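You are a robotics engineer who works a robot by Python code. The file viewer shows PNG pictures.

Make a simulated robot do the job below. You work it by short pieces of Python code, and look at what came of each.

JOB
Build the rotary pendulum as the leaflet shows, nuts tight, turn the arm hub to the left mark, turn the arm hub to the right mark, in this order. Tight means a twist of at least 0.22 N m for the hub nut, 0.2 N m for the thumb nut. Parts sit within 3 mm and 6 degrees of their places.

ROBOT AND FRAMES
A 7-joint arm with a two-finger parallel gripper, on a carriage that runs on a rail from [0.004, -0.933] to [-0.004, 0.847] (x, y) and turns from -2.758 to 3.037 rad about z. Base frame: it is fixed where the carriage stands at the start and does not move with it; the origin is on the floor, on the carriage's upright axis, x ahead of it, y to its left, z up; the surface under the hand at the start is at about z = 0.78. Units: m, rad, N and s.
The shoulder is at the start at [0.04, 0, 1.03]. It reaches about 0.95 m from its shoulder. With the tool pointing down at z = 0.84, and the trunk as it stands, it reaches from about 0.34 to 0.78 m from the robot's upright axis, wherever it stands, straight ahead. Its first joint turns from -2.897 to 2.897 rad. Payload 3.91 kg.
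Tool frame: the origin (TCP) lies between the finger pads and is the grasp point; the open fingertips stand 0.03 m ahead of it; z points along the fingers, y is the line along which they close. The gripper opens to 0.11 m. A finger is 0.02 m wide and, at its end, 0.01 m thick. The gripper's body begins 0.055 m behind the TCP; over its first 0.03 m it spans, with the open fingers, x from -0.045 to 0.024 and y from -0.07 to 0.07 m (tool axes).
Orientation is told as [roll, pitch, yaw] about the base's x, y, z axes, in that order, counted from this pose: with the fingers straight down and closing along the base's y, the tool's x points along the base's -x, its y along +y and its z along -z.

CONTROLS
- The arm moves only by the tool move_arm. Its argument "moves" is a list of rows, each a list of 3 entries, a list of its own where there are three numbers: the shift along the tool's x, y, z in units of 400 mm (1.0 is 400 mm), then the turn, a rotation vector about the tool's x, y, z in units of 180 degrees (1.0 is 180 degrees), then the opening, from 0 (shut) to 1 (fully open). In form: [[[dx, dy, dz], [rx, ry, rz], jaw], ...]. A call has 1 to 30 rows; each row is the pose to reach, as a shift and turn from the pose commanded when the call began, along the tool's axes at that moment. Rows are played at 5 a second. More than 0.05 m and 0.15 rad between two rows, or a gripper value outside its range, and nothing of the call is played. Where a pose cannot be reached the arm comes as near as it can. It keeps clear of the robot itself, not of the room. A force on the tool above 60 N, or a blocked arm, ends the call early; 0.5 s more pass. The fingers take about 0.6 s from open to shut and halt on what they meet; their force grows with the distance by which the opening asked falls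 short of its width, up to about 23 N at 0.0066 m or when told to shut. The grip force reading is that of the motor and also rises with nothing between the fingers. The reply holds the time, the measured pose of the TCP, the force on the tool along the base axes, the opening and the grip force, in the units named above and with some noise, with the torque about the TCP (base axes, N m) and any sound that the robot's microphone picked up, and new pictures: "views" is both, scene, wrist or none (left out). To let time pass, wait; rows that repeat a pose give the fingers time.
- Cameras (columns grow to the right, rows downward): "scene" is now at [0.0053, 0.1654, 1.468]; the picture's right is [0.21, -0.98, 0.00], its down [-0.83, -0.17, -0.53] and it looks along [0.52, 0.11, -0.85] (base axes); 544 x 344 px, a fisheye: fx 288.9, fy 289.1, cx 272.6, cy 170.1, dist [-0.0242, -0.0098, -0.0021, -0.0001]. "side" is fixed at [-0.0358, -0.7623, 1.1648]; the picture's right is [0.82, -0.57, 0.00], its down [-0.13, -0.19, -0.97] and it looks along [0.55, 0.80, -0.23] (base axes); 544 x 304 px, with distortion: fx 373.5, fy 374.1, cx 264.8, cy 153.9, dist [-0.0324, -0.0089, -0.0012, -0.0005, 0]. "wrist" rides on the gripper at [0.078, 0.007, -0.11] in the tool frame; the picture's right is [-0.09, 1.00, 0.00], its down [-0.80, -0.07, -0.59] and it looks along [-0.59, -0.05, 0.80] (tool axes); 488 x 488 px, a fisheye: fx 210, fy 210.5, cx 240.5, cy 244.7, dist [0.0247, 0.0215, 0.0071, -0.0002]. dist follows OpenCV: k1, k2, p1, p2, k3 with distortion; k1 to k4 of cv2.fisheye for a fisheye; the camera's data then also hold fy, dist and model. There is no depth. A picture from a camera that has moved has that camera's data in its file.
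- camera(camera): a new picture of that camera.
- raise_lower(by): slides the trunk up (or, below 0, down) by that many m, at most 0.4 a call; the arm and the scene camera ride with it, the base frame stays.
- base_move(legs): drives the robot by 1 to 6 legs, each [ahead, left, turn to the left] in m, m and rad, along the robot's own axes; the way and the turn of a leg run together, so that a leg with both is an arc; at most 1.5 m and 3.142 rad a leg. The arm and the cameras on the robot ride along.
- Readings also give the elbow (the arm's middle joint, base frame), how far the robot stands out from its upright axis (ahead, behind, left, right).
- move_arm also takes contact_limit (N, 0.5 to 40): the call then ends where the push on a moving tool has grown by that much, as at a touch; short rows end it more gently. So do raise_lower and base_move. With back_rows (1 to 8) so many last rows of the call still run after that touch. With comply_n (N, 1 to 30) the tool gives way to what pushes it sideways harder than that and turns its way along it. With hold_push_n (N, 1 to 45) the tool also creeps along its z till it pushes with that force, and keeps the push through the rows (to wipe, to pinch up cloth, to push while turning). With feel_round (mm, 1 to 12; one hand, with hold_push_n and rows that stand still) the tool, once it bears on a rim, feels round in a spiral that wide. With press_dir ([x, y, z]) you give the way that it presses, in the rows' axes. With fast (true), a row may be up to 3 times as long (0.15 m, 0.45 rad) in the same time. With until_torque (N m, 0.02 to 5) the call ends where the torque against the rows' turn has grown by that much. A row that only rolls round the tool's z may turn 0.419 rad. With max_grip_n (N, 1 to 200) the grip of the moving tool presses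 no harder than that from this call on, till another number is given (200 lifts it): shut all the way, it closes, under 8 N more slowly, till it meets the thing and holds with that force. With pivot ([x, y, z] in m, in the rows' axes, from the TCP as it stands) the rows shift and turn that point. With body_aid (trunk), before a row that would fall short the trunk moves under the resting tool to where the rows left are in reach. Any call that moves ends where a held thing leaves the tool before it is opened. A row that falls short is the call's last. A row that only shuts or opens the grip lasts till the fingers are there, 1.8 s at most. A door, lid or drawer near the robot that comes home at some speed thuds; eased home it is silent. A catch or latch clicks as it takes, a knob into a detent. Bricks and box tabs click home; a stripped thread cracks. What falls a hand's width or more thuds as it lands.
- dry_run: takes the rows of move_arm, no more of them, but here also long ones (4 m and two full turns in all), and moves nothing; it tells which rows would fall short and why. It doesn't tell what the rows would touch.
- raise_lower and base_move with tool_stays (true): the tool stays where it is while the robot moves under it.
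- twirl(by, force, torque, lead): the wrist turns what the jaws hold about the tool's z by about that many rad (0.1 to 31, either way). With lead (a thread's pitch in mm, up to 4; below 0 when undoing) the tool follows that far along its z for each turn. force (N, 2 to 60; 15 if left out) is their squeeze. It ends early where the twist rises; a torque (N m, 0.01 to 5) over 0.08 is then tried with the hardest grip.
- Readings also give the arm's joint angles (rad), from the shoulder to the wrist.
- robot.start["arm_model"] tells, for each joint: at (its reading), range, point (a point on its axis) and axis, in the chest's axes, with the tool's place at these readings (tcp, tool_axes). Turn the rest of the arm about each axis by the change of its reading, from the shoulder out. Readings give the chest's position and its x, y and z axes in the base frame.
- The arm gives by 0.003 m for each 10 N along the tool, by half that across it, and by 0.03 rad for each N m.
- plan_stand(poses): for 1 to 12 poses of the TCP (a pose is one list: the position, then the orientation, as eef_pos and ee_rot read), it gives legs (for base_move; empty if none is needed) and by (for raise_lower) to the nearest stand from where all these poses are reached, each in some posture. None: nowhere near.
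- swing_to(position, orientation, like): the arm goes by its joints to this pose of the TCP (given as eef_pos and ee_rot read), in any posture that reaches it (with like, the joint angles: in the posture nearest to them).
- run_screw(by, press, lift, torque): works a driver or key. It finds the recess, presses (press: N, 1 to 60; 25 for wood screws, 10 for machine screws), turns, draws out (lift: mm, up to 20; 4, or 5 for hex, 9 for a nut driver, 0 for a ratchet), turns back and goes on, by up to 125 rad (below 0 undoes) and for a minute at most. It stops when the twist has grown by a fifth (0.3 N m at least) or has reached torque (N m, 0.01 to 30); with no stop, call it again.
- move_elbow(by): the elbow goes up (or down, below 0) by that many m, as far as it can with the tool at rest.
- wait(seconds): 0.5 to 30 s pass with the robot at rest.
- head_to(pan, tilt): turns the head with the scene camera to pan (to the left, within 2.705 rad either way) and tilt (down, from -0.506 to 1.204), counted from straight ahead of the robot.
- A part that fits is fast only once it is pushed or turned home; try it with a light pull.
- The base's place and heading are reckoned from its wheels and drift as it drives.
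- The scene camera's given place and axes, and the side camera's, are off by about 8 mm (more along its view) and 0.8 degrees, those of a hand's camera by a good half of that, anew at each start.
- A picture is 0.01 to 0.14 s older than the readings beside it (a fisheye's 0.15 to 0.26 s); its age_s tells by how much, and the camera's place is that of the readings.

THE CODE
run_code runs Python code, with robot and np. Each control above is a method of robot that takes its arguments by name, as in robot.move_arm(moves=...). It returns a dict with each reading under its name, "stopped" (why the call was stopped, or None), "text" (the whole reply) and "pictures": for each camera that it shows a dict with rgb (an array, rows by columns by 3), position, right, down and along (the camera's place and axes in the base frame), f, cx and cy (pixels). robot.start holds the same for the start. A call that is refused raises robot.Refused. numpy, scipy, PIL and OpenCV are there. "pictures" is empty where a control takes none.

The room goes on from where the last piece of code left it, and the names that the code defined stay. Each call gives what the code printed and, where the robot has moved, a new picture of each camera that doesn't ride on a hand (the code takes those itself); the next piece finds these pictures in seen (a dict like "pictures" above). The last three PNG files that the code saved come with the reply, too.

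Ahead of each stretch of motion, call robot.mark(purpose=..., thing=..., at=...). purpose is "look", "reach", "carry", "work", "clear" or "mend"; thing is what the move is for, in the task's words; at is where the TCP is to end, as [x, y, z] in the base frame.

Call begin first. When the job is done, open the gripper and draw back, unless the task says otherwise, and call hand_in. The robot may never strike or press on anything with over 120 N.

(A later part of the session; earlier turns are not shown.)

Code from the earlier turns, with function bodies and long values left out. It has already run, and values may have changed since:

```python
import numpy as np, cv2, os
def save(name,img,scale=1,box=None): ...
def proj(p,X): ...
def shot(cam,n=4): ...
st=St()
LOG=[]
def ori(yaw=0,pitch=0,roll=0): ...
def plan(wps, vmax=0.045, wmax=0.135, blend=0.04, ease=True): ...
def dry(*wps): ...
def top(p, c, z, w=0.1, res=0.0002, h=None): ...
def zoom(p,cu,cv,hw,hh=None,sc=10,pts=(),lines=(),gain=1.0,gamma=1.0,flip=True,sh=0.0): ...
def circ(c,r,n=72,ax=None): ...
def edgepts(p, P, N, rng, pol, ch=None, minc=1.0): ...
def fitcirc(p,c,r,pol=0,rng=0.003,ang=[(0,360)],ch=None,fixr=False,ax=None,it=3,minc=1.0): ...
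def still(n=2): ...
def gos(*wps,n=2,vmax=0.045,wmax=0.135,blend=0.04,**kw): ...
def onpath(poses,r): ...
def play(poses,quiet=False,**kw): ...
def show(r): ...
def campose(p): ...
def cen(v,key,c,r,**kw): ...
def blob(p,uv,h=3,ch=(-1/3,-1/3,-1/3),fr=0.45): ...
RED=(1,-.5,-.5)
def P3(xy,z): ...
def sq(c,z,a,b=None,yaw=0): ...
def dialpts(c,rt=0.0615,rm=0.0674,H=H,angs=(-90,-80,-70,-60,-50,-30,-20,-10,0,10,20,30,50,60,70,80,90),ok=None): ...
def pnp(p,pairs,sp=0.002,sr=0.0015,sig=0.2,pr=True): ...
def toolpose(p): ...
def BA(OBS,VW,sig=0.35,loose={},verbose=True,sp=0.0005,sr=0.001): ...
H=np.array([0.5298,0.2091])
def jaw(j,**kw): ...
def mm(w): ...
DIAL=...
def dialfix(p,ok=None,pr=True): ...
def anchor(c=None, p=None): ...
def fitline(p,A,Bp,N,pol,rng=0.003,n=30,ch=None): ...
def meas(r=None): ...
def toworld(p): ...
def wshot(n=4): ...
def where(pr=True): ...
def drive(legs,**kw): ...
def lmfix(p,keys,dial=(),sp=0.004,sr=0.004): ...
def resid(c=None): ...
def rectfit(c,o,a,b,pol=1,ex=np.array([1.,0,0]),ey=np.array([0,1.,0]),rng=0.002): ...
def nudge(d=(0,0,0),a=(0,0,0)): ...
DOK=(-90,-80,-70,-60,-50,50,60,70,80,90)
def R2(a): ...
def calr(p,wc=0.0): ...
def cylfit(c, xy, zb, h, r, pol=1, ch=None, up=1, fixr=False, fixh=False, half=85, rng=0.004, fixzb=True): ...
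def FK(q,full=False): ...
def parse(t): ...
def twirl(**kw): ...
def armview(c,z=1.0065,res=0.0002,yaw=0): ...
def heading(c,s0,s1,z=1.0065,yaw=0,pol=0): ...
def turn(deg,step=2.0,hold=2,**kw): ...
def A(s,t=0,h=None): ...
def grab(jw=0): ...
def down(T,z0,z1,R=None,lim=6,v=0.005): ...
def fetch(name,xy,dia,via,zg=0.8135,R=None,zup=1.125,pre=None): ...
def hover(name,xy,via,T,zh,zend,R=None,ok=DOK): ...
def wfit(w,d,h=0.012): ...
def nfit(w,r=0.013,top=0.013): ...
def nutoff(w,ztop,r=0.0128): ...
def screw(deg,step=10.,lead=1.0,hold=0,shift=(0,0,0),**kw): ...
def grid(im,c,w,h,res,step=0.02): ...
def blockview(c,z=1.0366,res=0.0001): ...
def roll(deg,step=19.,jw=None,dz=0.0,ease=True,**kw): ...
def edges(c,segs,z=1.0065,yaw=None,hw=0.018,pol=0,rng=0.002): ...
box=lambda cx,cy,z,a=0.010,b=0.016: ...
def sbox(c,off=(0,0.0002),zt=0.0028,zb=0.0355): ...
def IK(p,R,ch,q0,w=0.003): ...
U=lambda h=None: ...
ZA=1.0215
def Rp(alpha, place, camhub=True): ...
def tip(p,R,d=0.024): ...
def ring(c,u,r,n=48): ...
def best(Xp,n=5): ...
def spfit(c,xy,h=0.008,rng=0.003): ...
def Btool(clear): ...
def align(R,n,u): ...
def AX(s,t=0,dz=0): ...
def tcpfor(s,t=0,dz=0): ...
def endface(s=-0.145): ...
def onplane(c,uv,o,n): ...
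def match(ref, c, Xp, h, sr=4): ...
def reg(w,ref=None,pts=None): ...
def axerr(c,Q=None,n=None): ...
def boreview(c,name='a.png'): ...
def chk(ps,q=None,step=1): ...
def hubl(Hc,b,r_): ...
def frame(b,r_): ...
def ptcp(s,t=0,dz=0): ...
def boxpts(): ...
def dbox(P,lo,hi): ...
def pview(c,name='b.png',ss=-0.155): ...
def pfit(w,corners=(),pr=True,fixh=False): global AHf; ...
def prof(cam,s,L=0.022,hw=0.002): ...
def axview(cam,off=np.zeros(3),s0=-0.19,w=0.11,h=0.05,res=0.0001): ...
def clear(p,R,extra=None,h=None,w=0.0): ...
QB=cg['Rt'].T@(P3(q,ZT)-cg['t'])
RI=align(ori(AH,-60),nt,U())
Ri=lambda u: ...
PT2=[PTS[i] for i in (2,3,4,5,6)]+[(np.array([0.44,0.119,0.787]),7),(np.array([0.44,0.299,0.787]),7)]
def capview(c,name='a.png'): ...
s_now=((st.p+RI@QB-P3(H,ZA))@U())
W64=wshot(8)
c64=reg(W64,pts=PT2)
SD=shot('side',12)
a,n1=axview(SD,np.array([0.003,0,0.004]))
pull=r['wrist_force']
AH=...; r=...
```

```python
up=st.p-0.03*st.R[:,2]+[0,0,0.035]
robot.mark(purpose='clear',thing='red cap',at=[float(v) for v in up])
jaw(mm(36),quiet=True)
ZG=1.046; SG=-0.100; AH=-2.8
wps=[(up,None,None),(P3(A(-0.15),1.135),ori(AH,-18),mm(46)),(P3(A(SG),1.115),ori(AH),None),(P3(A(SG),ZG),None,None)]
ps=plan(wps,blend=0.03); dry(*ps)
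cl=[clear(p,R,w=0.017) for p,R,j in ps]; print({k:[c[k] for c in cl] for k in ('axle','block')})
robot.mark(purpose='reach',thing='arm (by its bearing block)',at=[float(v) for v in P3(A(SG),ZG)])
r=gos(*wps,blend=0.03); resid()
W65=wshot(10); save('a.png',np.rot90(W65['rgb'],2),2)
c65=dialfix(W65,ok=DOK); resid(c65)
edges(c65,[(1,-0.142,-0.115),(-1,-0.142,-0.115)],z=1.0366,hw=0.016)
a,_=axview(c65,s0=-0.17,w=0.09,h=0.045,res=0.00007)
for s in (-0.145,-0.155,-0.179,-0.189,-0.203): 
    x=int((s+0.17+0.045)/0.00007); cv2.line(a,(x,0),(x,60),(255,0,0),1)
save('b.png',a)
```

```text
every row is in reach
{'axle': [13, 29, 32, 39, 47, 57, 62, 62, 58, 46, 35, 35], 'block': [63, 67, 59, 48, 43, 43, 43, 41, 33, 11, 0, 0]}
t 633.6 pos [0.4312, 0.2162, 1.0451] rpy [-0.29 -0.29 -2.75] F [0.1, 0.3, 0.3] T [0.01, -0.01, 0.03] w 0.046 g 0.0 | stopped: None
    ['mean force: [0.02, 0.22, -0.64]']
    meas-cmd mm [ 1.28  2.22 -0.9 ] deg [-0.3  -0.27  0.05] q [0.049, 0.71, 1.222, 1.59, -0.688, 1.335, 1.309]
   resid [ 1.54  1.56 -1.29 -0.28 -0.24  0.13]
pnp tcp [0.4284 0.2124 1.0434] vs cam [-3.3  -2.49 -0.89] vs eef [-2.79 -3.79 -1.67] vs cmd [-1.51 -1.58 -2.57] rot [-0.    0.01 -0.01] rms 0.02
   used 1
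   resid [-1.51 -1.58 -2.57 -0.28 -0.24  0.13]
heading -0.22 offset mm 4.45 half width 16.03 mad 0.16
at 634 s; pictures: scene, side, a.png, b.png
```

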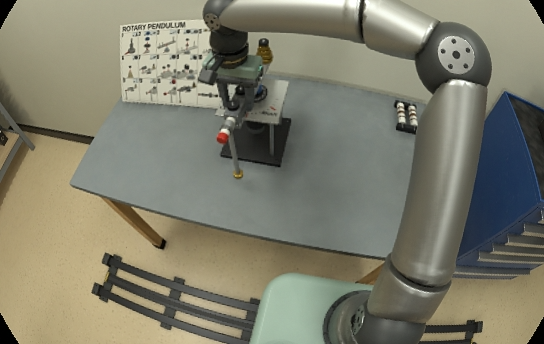

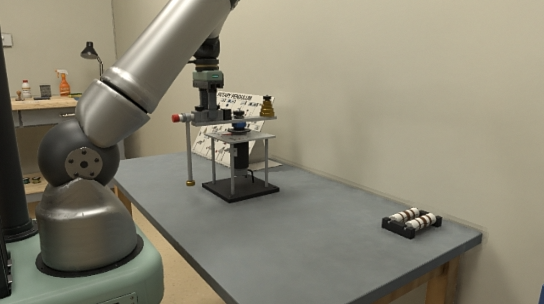

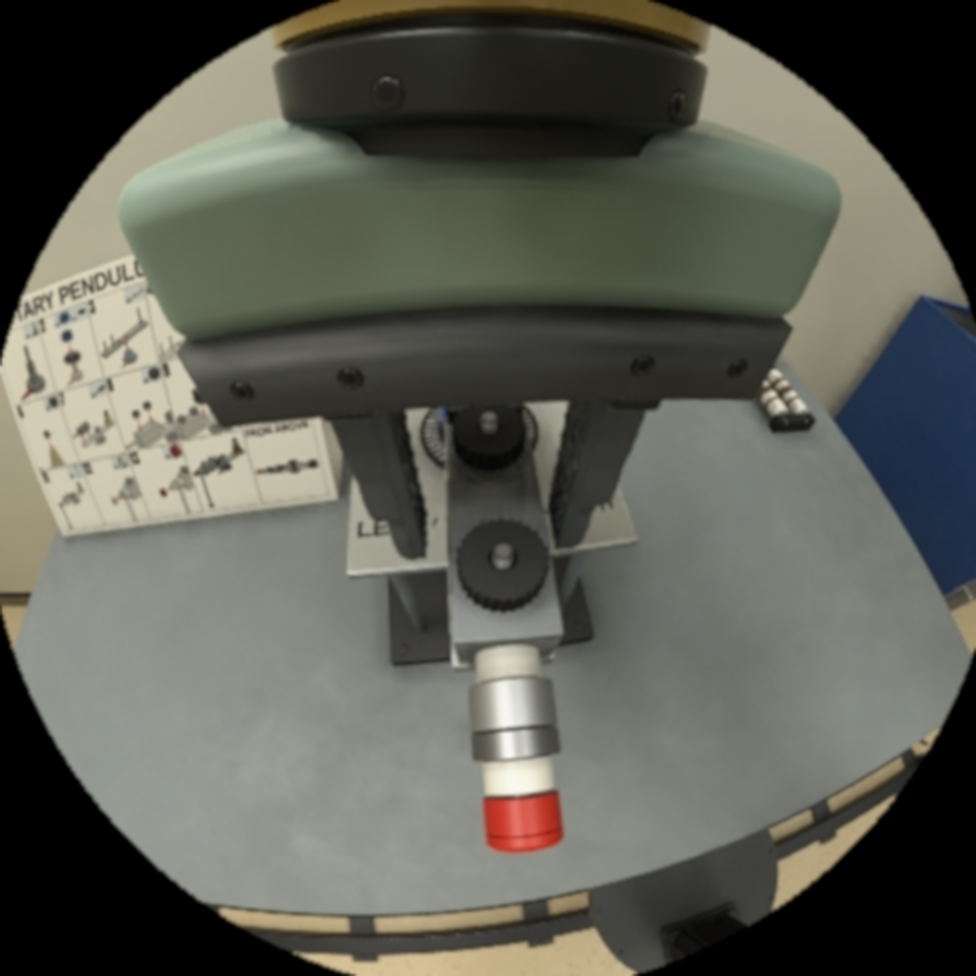

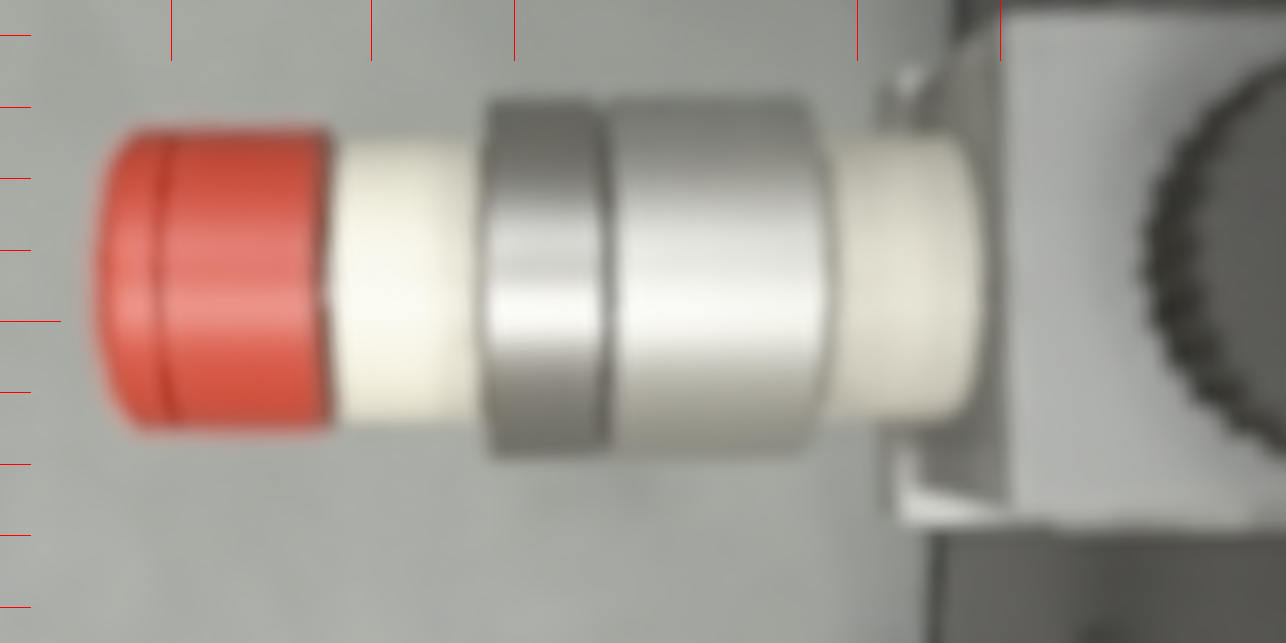

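```python
def armpose(w,h0):
    global AH
    c=calr(w); keep=AH; AH=h0
    u=U(); v=np.cross([0,0,1.],u)
    q,_=fitcirc(c,P3(A(-0.125),1.0485),0.0128,pol=1,rng=0.004,ang=[(h0-80,h0+80)],fixr=True) if False else (None,None)
    out=[]
    for s0,s1,z,hw,pol,ch in ((-0.142,-0.134,1.0366,0.016,-1,None),(-0.201,-0.192,ZA,0.0108,-1,RED)):
        m=[]
        for sg in (1,-1):
            E=fitline(c,P3(A(s0,sg*hw),z),P3(A(s1,sg*hw),z),sg*v,0 if ch is None else pol,0.006,12,ch); m.append(np.median((E-P3(H,z))@v))
        sm=0.5*(s0+s1); out.append((sm,np.mean(m),m[0]-m[1])); print('  at s %.3f: t %.2f mm, width %.1f -> heading %.2f'%(sm,np.mean(m)*1000,(m[0]-m[1])*1000,h0+np.degrees(np.arctan(np.mean(m)/sm))))
    print('  hand t %.2f mm, s %.1f'%((c['t']-P3(H,0))@v*1000,(c['t']-P3(H,0))@u*1000)); AH=keep
    return c,out
c65,_=armpose(W65,-2.8)
def arc(h0,h1,t0,t1,jw,rate=4.5,ramp=4):
    n=int(np.ceil(abs(h1-h0)/rate))+ramp; w=np.minimum(1,np.minimum((np.arange(n)+0.5)/ramp,(n-np.arange(n)-0.5)/ramp)); u=np.cumsum(w)/w.sum()
    return [(P3(A(SG,t0+(t1-t0)*min(1,(i+1)/2),h0+(h1-h0)*x),ZG),ori(h0+(h1-h0)*x),jw) for i,x in enumerate(u)]
a1=arc(-2.8,-60,0,0.004,mm(38)); a2=arc(-60,60,0,-0.004,mm(38)); print(len(a1),len(a2))
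dry(*(a1[::2]+[a1[-1]]+a2[::3]+[a2[-1]]))
print([ (a,round(np.degrees(np.arctan2(DIAL[a][1]-H[1],-(DIAL[a][0]-H[0]))),2)) for a in (-60,60)])
```

```text
at s -0.138: t 0.57 mm, width 32.3 -> heading -3.04
  at s -0.197: t 0.45 mm, width 21.2 -> heading -2.93
  hand t 1.63 mm, s -98.5
17 31
every row is in reach
[(-60, np.float64(-60.2)), (60, np.float64(59.8))]
at 634 s; pictures: scene, side
```

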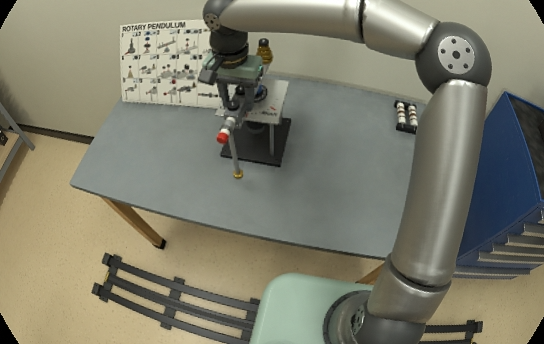

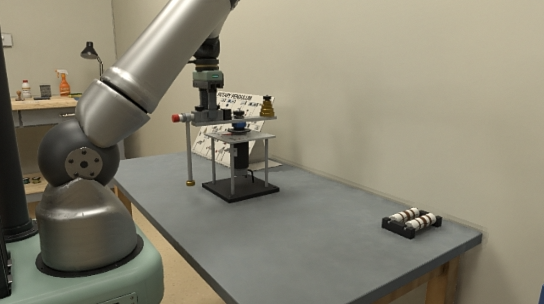

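```python
nudge((1.2,1.0,-1.2))
HL=-59.8; HR=60.2
a1=arc(-3.0,HL,0,0.004,mm(38))
robot.mark(purpose='work',thing='arm hub (to the left mark)',at=[float(v) for v in a1[-1][0]])
r=play(a1+[a1[-1]])
r=play([(P3(A(SG,0.0,HL),ZG),ori(HL),mm(41))]*4); resid()
W66=wshot(10); save('a.png',np.rot90(W66['rgb'],2),2)
c66,_=armpose(W66,HL)
SC=shot('scene',12); uv=proj(SC,[0.5,0.24,0.96]); save('b.png',zoom(SC,uv[0],uv[1],55,50,sc=10,flip=False))
```

```text
t 637.5 pos [0.4817, 0.2967, 1.0483] rpy [  0.11  -0.06 -59.87] F [-3.3, -0.4, -1.5] T [0.0, 0.08, 0.03] w 0.0384 g 1.6 | stopped: None
    meas-cmd mm [-1.26 -0.84  2.3 ] deg [ 0.01 -0.13 -0.07] q [-0.312, 0.803, 0.899, 1.173, -0.606, 1.428, 2.171]
t 638.4 pos [0.4793, 0.2942, 1.0473] rpy [  0.46  -0.17 -59.93] F [0.3, -0.3, -0.8] T [0.0, -0.01, -0.04] w 0.0408 g 0.1 | stopped: None
    ['mean force: [0.16, 0.13, 0.02]']
    meas-cmd mm [-0.2  -1.33  1.3 ] deg [ 0.08 -0.48 -0.13] q [-0.298, 0.799, 0.922, 1.194, -0.625, 1.419, 2.189]
   resid [-0.07 -1.86  1.39  0.06 -0.52 -0.08]
  at s -0.138: t -1.67 mm, width 31.5 -> heading -59.11
  at s -0.197: t -2.11 mm, width 21.1 -> heading -59.18
  hand t -0.99 mm, s -98.4
at 638 s; pictures: scene, side, a.png, b.png
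```

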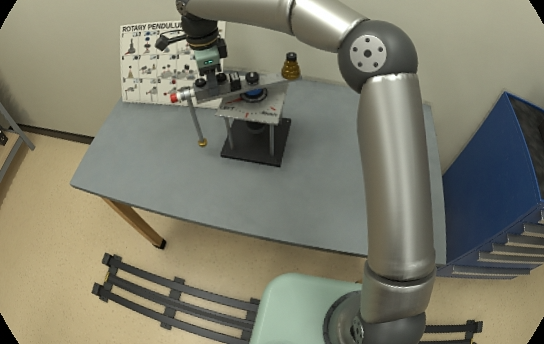

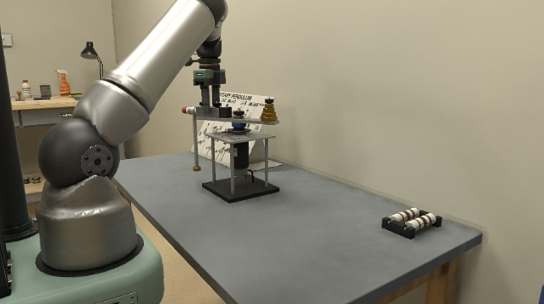

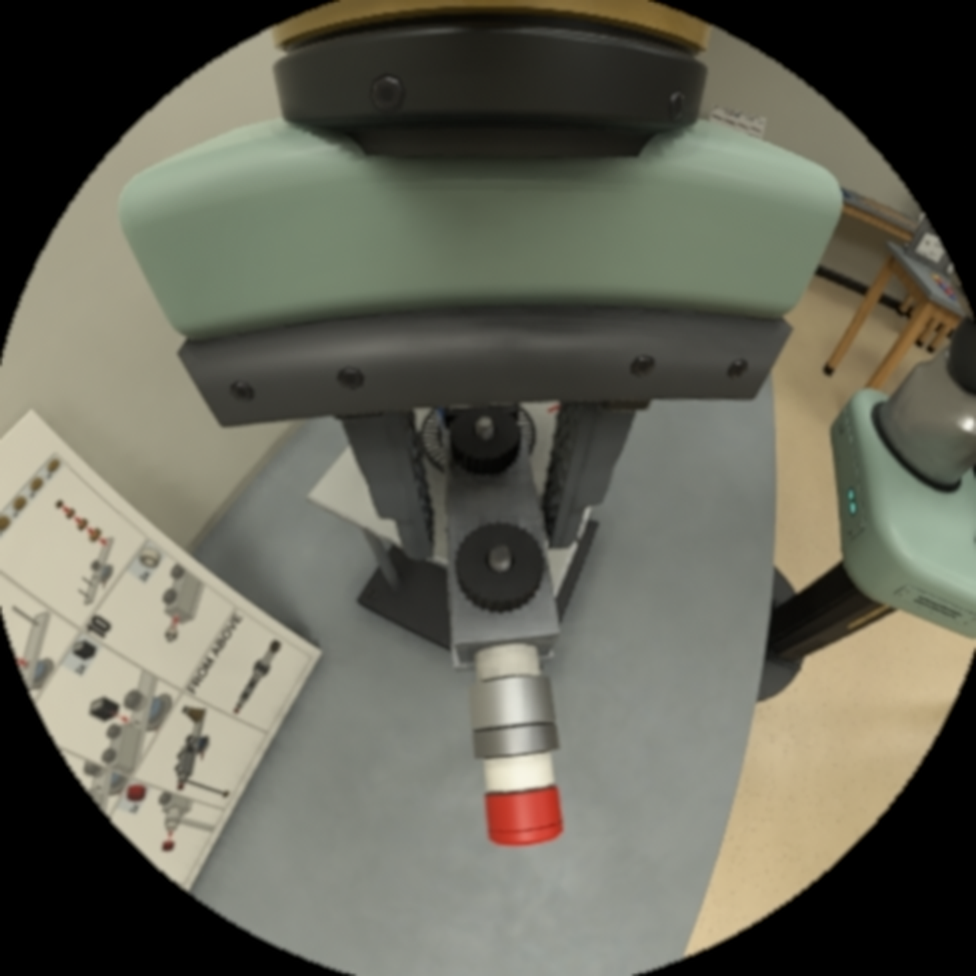

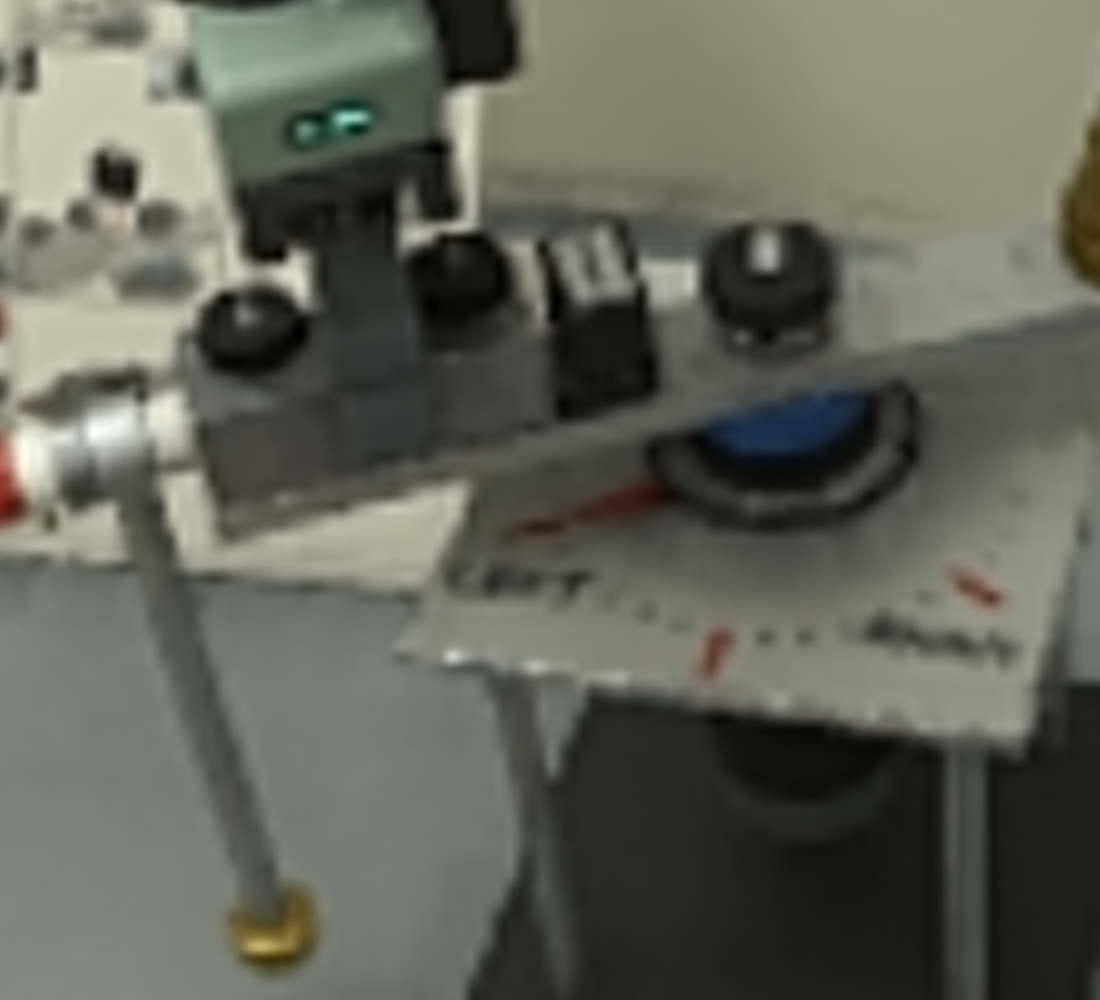

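```python
st.last=robot.wait(seconds=1.0)
a2=arc(-59.2,HR,0,-0.0042,mm(38),rate=5.0)
robot.mark(purpose='work',thing='arm hub (to the right mark)',at=[float(v) for v in a2[-1][0]])
print(len(a2))
r=play(a2+[a2[-1]])
r=play([(P3(A(SG,0.0,HR),ZG),ori(HR),mm(42))]*3); resid()
W67=wshot(10); save('a.png',np.rot90(W67['rgb'],2),2)
c67,_=armpose(W67,HR)
SD=shot('side',12); uv=proj(SD,[0.5,0.18,0.95]); save('b.png',zoom(SD,uv[0],uv[1],60,60,sc=9,flip=False))
```

```text
28
t 645.3 pos [0.4823, 0.1187, 1.0477] rpy [-0.11 -0.17 60.28] F [-3.3, 2.5, -0.3] T [0.05, 0.05, 0.01] w 0.0383 g 2.1 | stopped: None
    meas-cmd mm [-1.45 -1.54  1.7 ] deg [ 0.09 -0.18  0.07] q [0.367, 0.874, 1.494, 1.648, -0.88, 1.459, 0.161]
t 646.0 pos [0.48, 0.1186, 1.047] rpy [-0.11 -0.17 60.28] F [-0.6, -0.5, 0.0] T [0.02, 0.01, -0.02] w 0.0415 g 0.0 | stopped: None
    ['mean force: [-0.18, 0.37, -0.23]']
    meas-cmd mm [-0.1  -3.72  1.  ] deg [ 0.09 -0.18  0.07] q [0.37, 0.871, 1.496, 1.656, -0.876, 1.456, 0.164]
   resid [-0.49 -4.51  1.49  0.09 -0.15  0.08]
  at s -0.138: t 0.34 mm, width 31.6 -> heading 60.06
  at s -0.197: t 0.50 mm, width 21.2 -> heading 60.06
  hand t -1.81 mm, s -104.2
at 646 s; pictures: scene, side, a.png, b.png
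```

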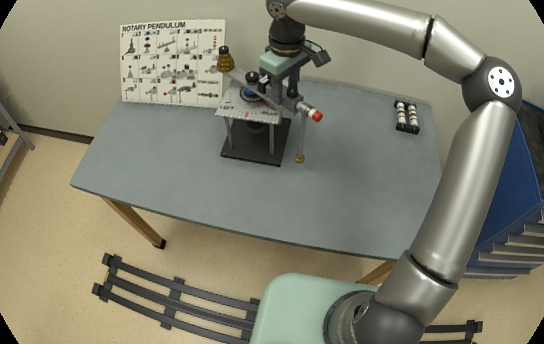

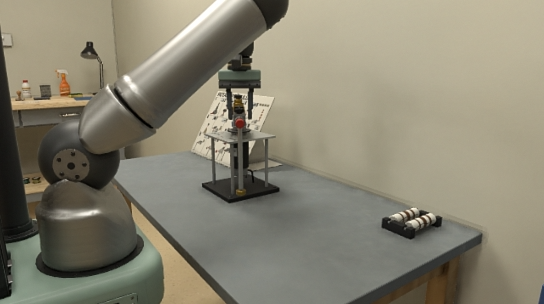

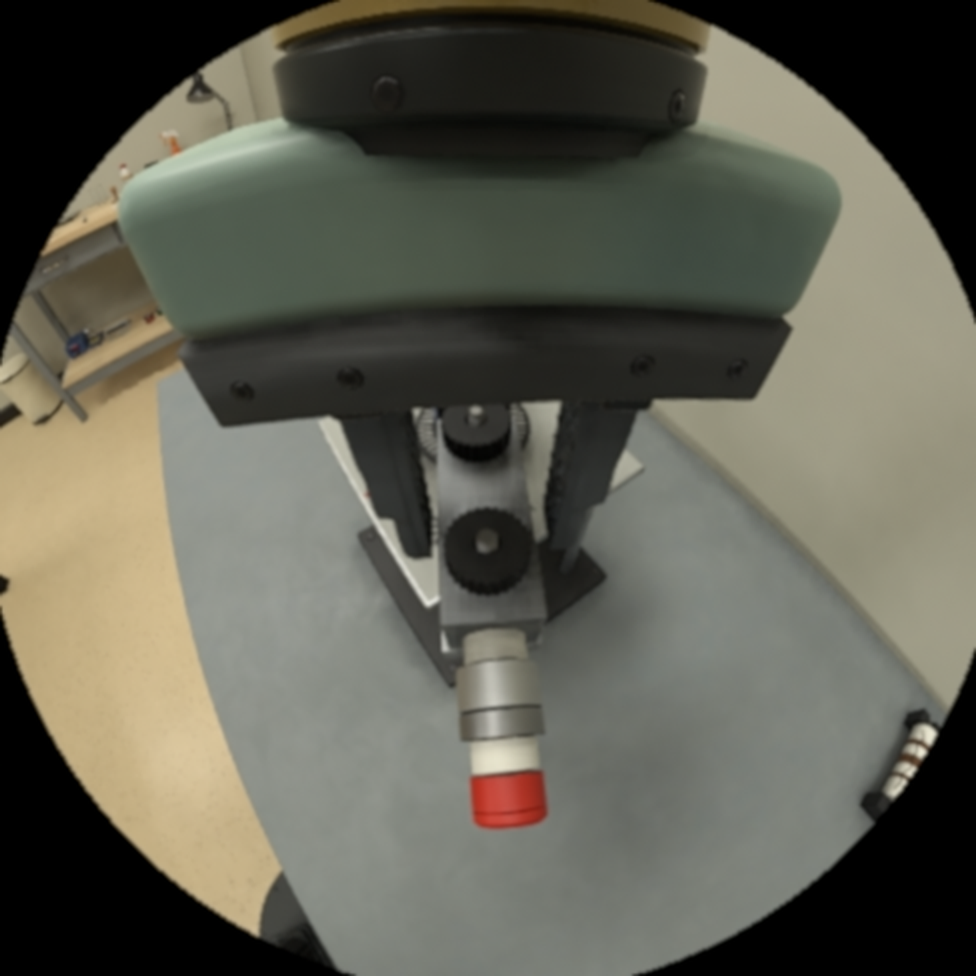

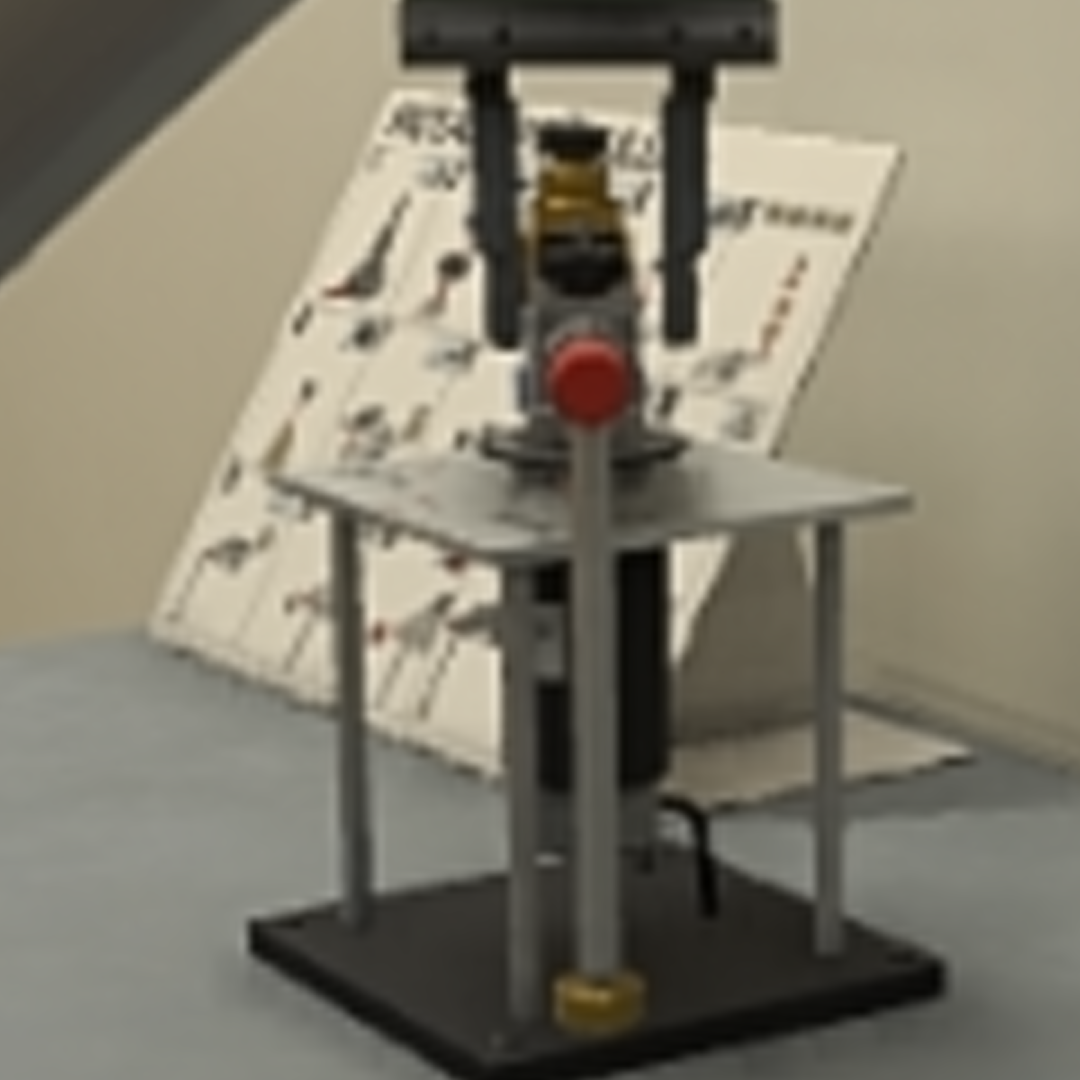

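```python
END=np.array([0.43,0.02,1.19])
robot.mark(purpose='clear',thing='arm hub',at=[float(v) for v in END])
r=gos((P3(st.p,1.075),None,mm(70)),(P3(st.p,1.14),None,mm(90)),(END,ori(45),1.0),blend=0.03)
W68=wshot(10); save('a.png',np.rot90(W68['rgb'],2),2)
SC=shot('scene',12); uv=proj(SC,[0.5,0.17,0.96]); save('b.png',zoom(SC,uv[0],uv[1],65,60,sc=9,flip=False))
c68=dialfix(W68,ok=(-20,-10,10,20,30,50,60,70,80,90,-90,-80))
im=top(c68,H,0.9564,0.2,0.0002); save('c.png',255*(im/255)**0.8)
```

```text
t 647.9 pos [0.4282, 0.0178, 1.191] rpy [ 0.06 -0.29 45.15] F [-0.9, 0.3, -0.9] T [-0.01, -0.02, -0.01] w 0.1099 g 0.0 | stopped: None
    ['mean force: [-0.06, -0.24, -0.17]']
    meas-cmd mm [-1.8 -2.2  1. ] deg [ 0.24 -0.16  0.15] q [0.801, 0.663, 1.833, 1.656, -0.641, 1.66, 0.237]
pnp tcp [0.4265 0.0154 1.1937] vs cam [-1.31 -1.03  2.29] vs eef [-1.73 -2.44  2.66] vs cmd [-3.53 -4.64  3.66] rot [-0.   -0.    0.02] rms 0.38
   used 11
at 648 s; pictures: scene, side, a.png, b.png, c.png
```

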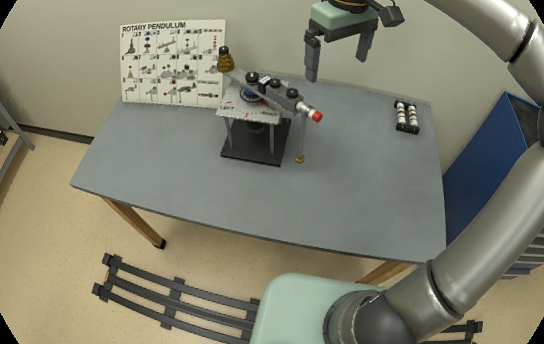

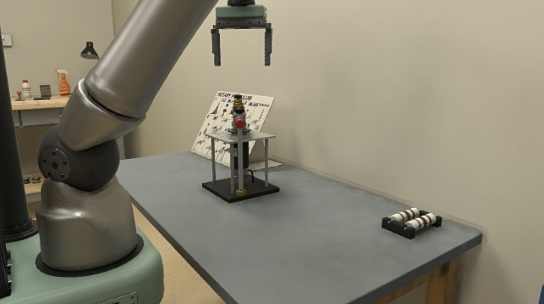

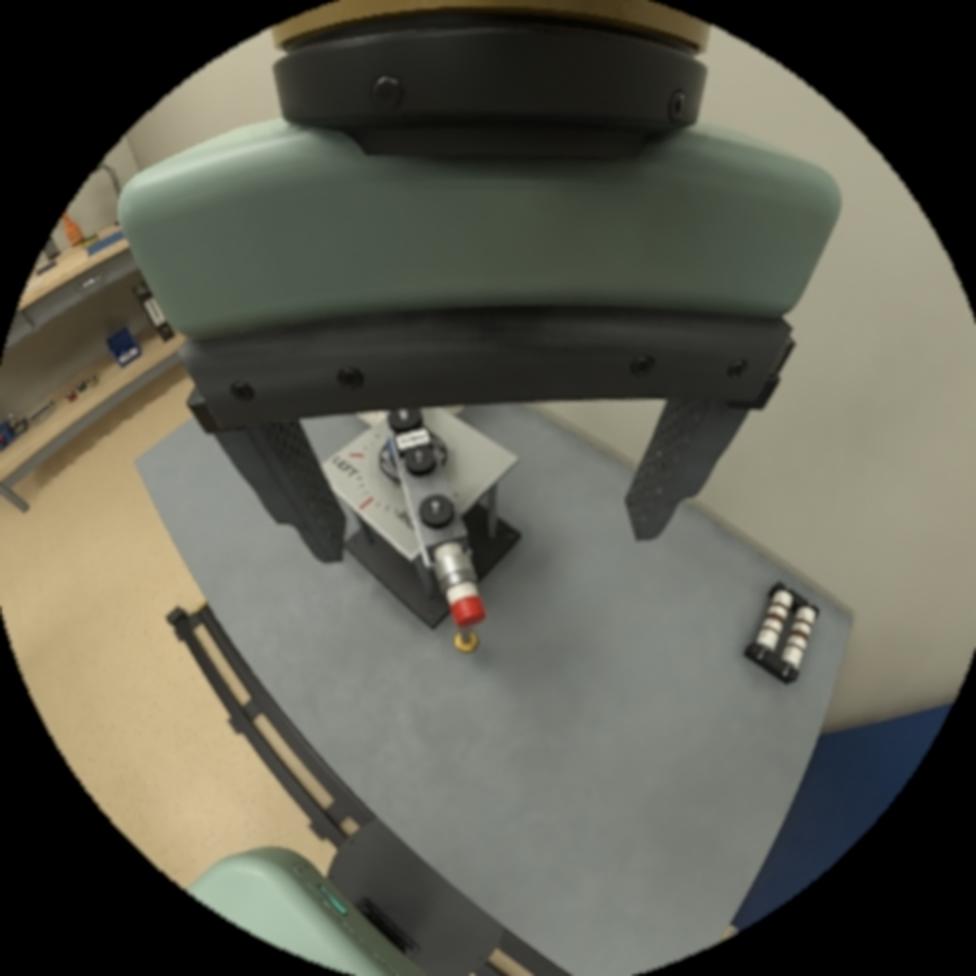

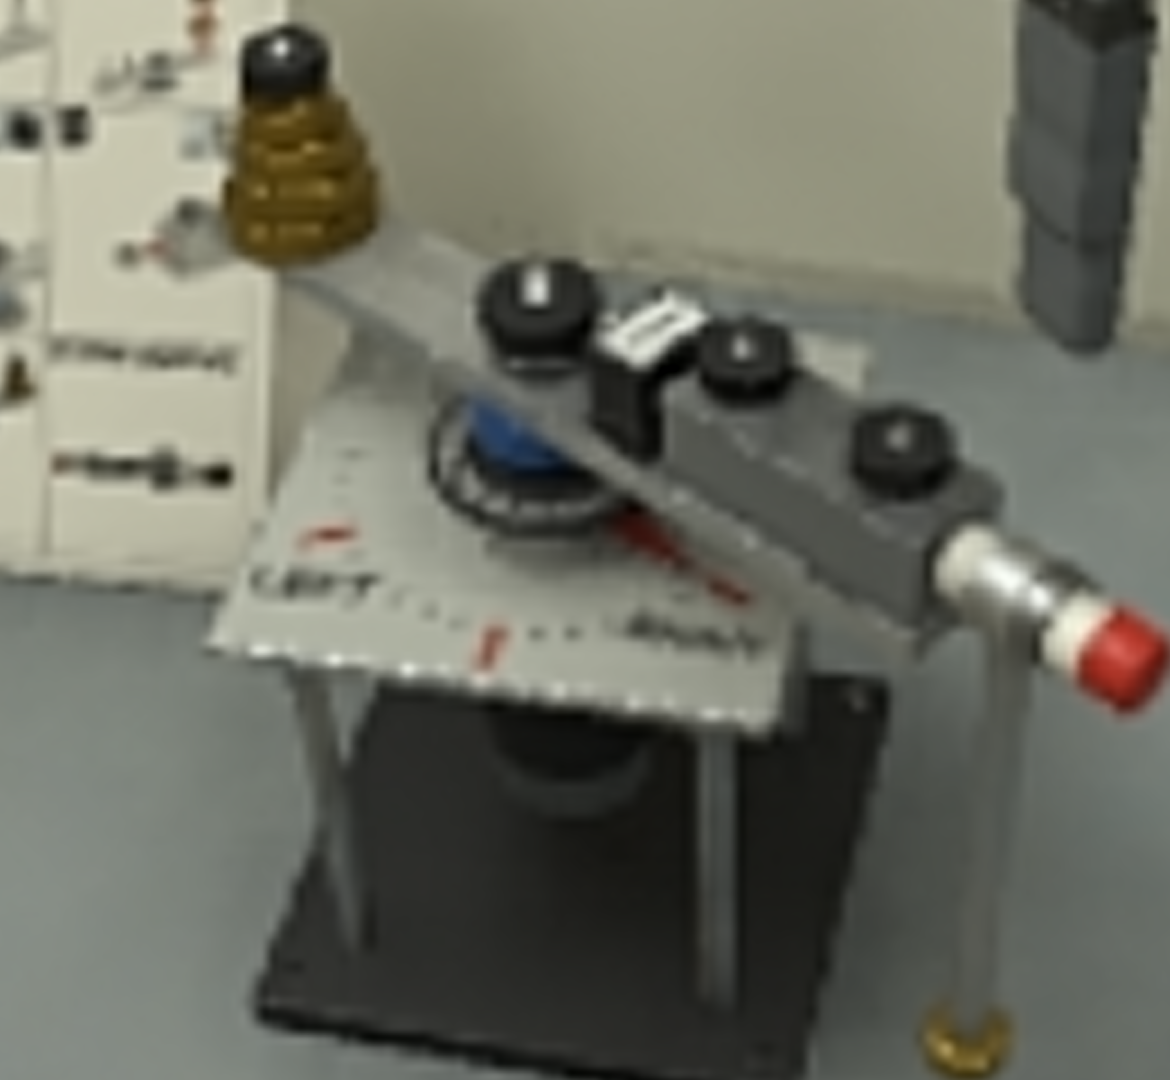

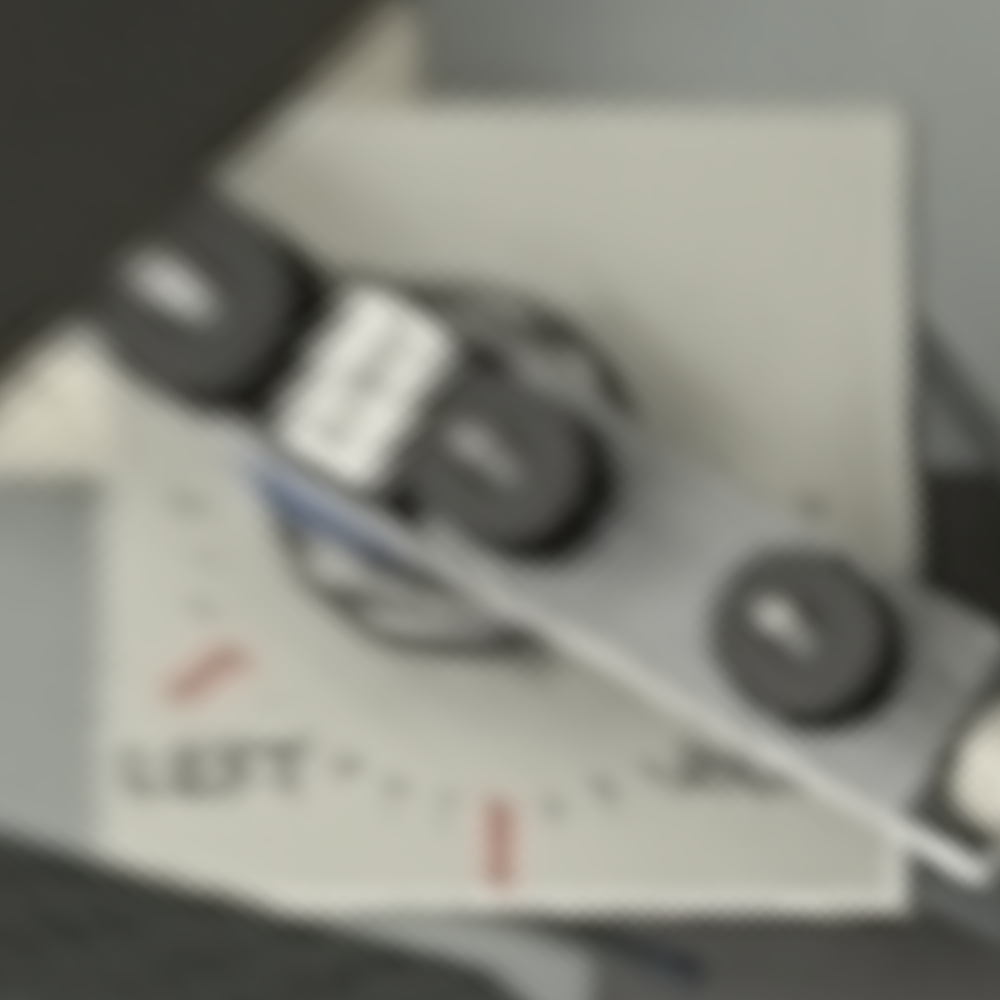

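```python
AH=60.1
q1,_=fitcirc(c68,P3(A(-0.125),1.0485),0.0128,pol=1,rng=0.004); print('heading from outer nut',np.degrees(np.arctan2(H[1]-q1[1],H[0]-q1[0])))
SD=shot('side',12)
lines=[[AX(-0.163),AX(-0.163,0,-0.19)],[[0.47,0.149,0.95],[0.47,0.149,0.79]],[[0.59,0.149,0.95],[0.59,0.149,0.79]]]
uv=proj(SD,[0.5,0.18,0.93]); save('a.png',zoom(SD,uv[0],uv[1],55,65,sc=8,flip=False,lines=lines))
print([l.split('heard')[1][:20] for l in LOG if 'heard' in l])
```

```text
circle [0.4658 0.0995 1.0485] dia mm 27.25 n 90 / 90 mad 0.609
heading from outer nut 59.71253462147563
[': snap', ': snap\nstopped in ro', ': snap']
at 648 s; pictures: a.png
```

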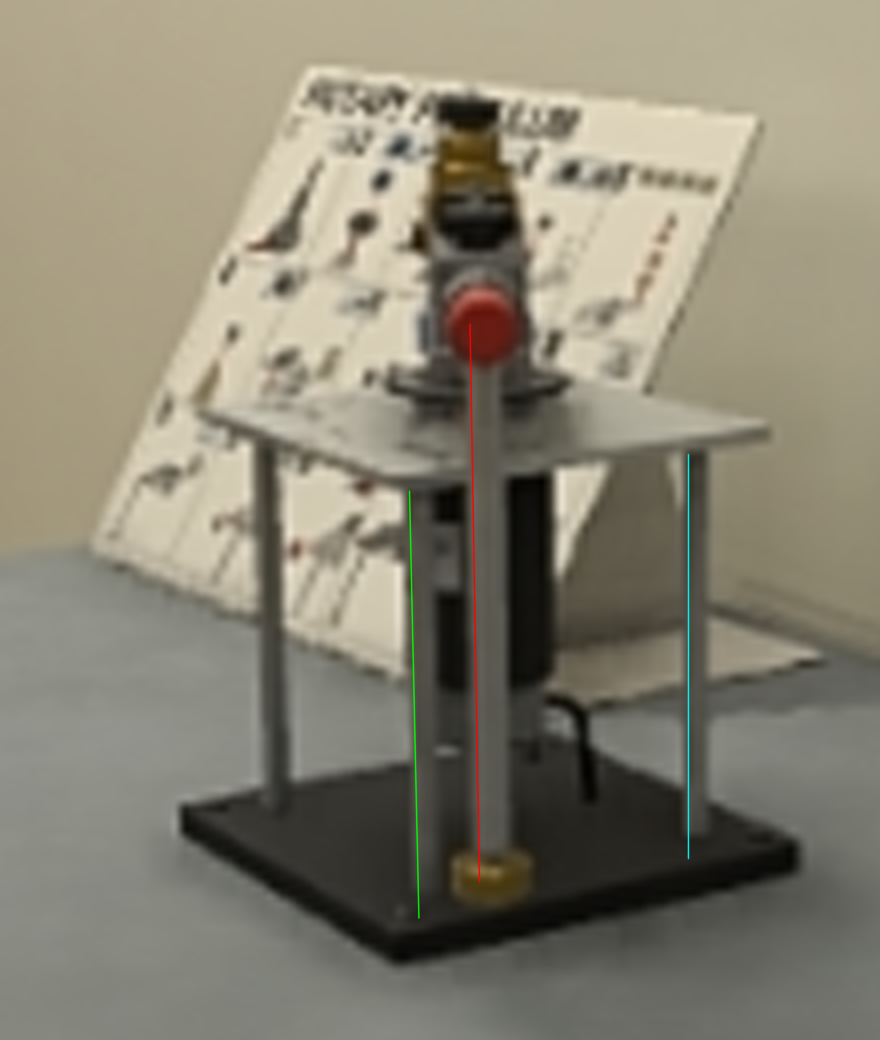

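Request:
hand_in()

```text
Handed in.
```

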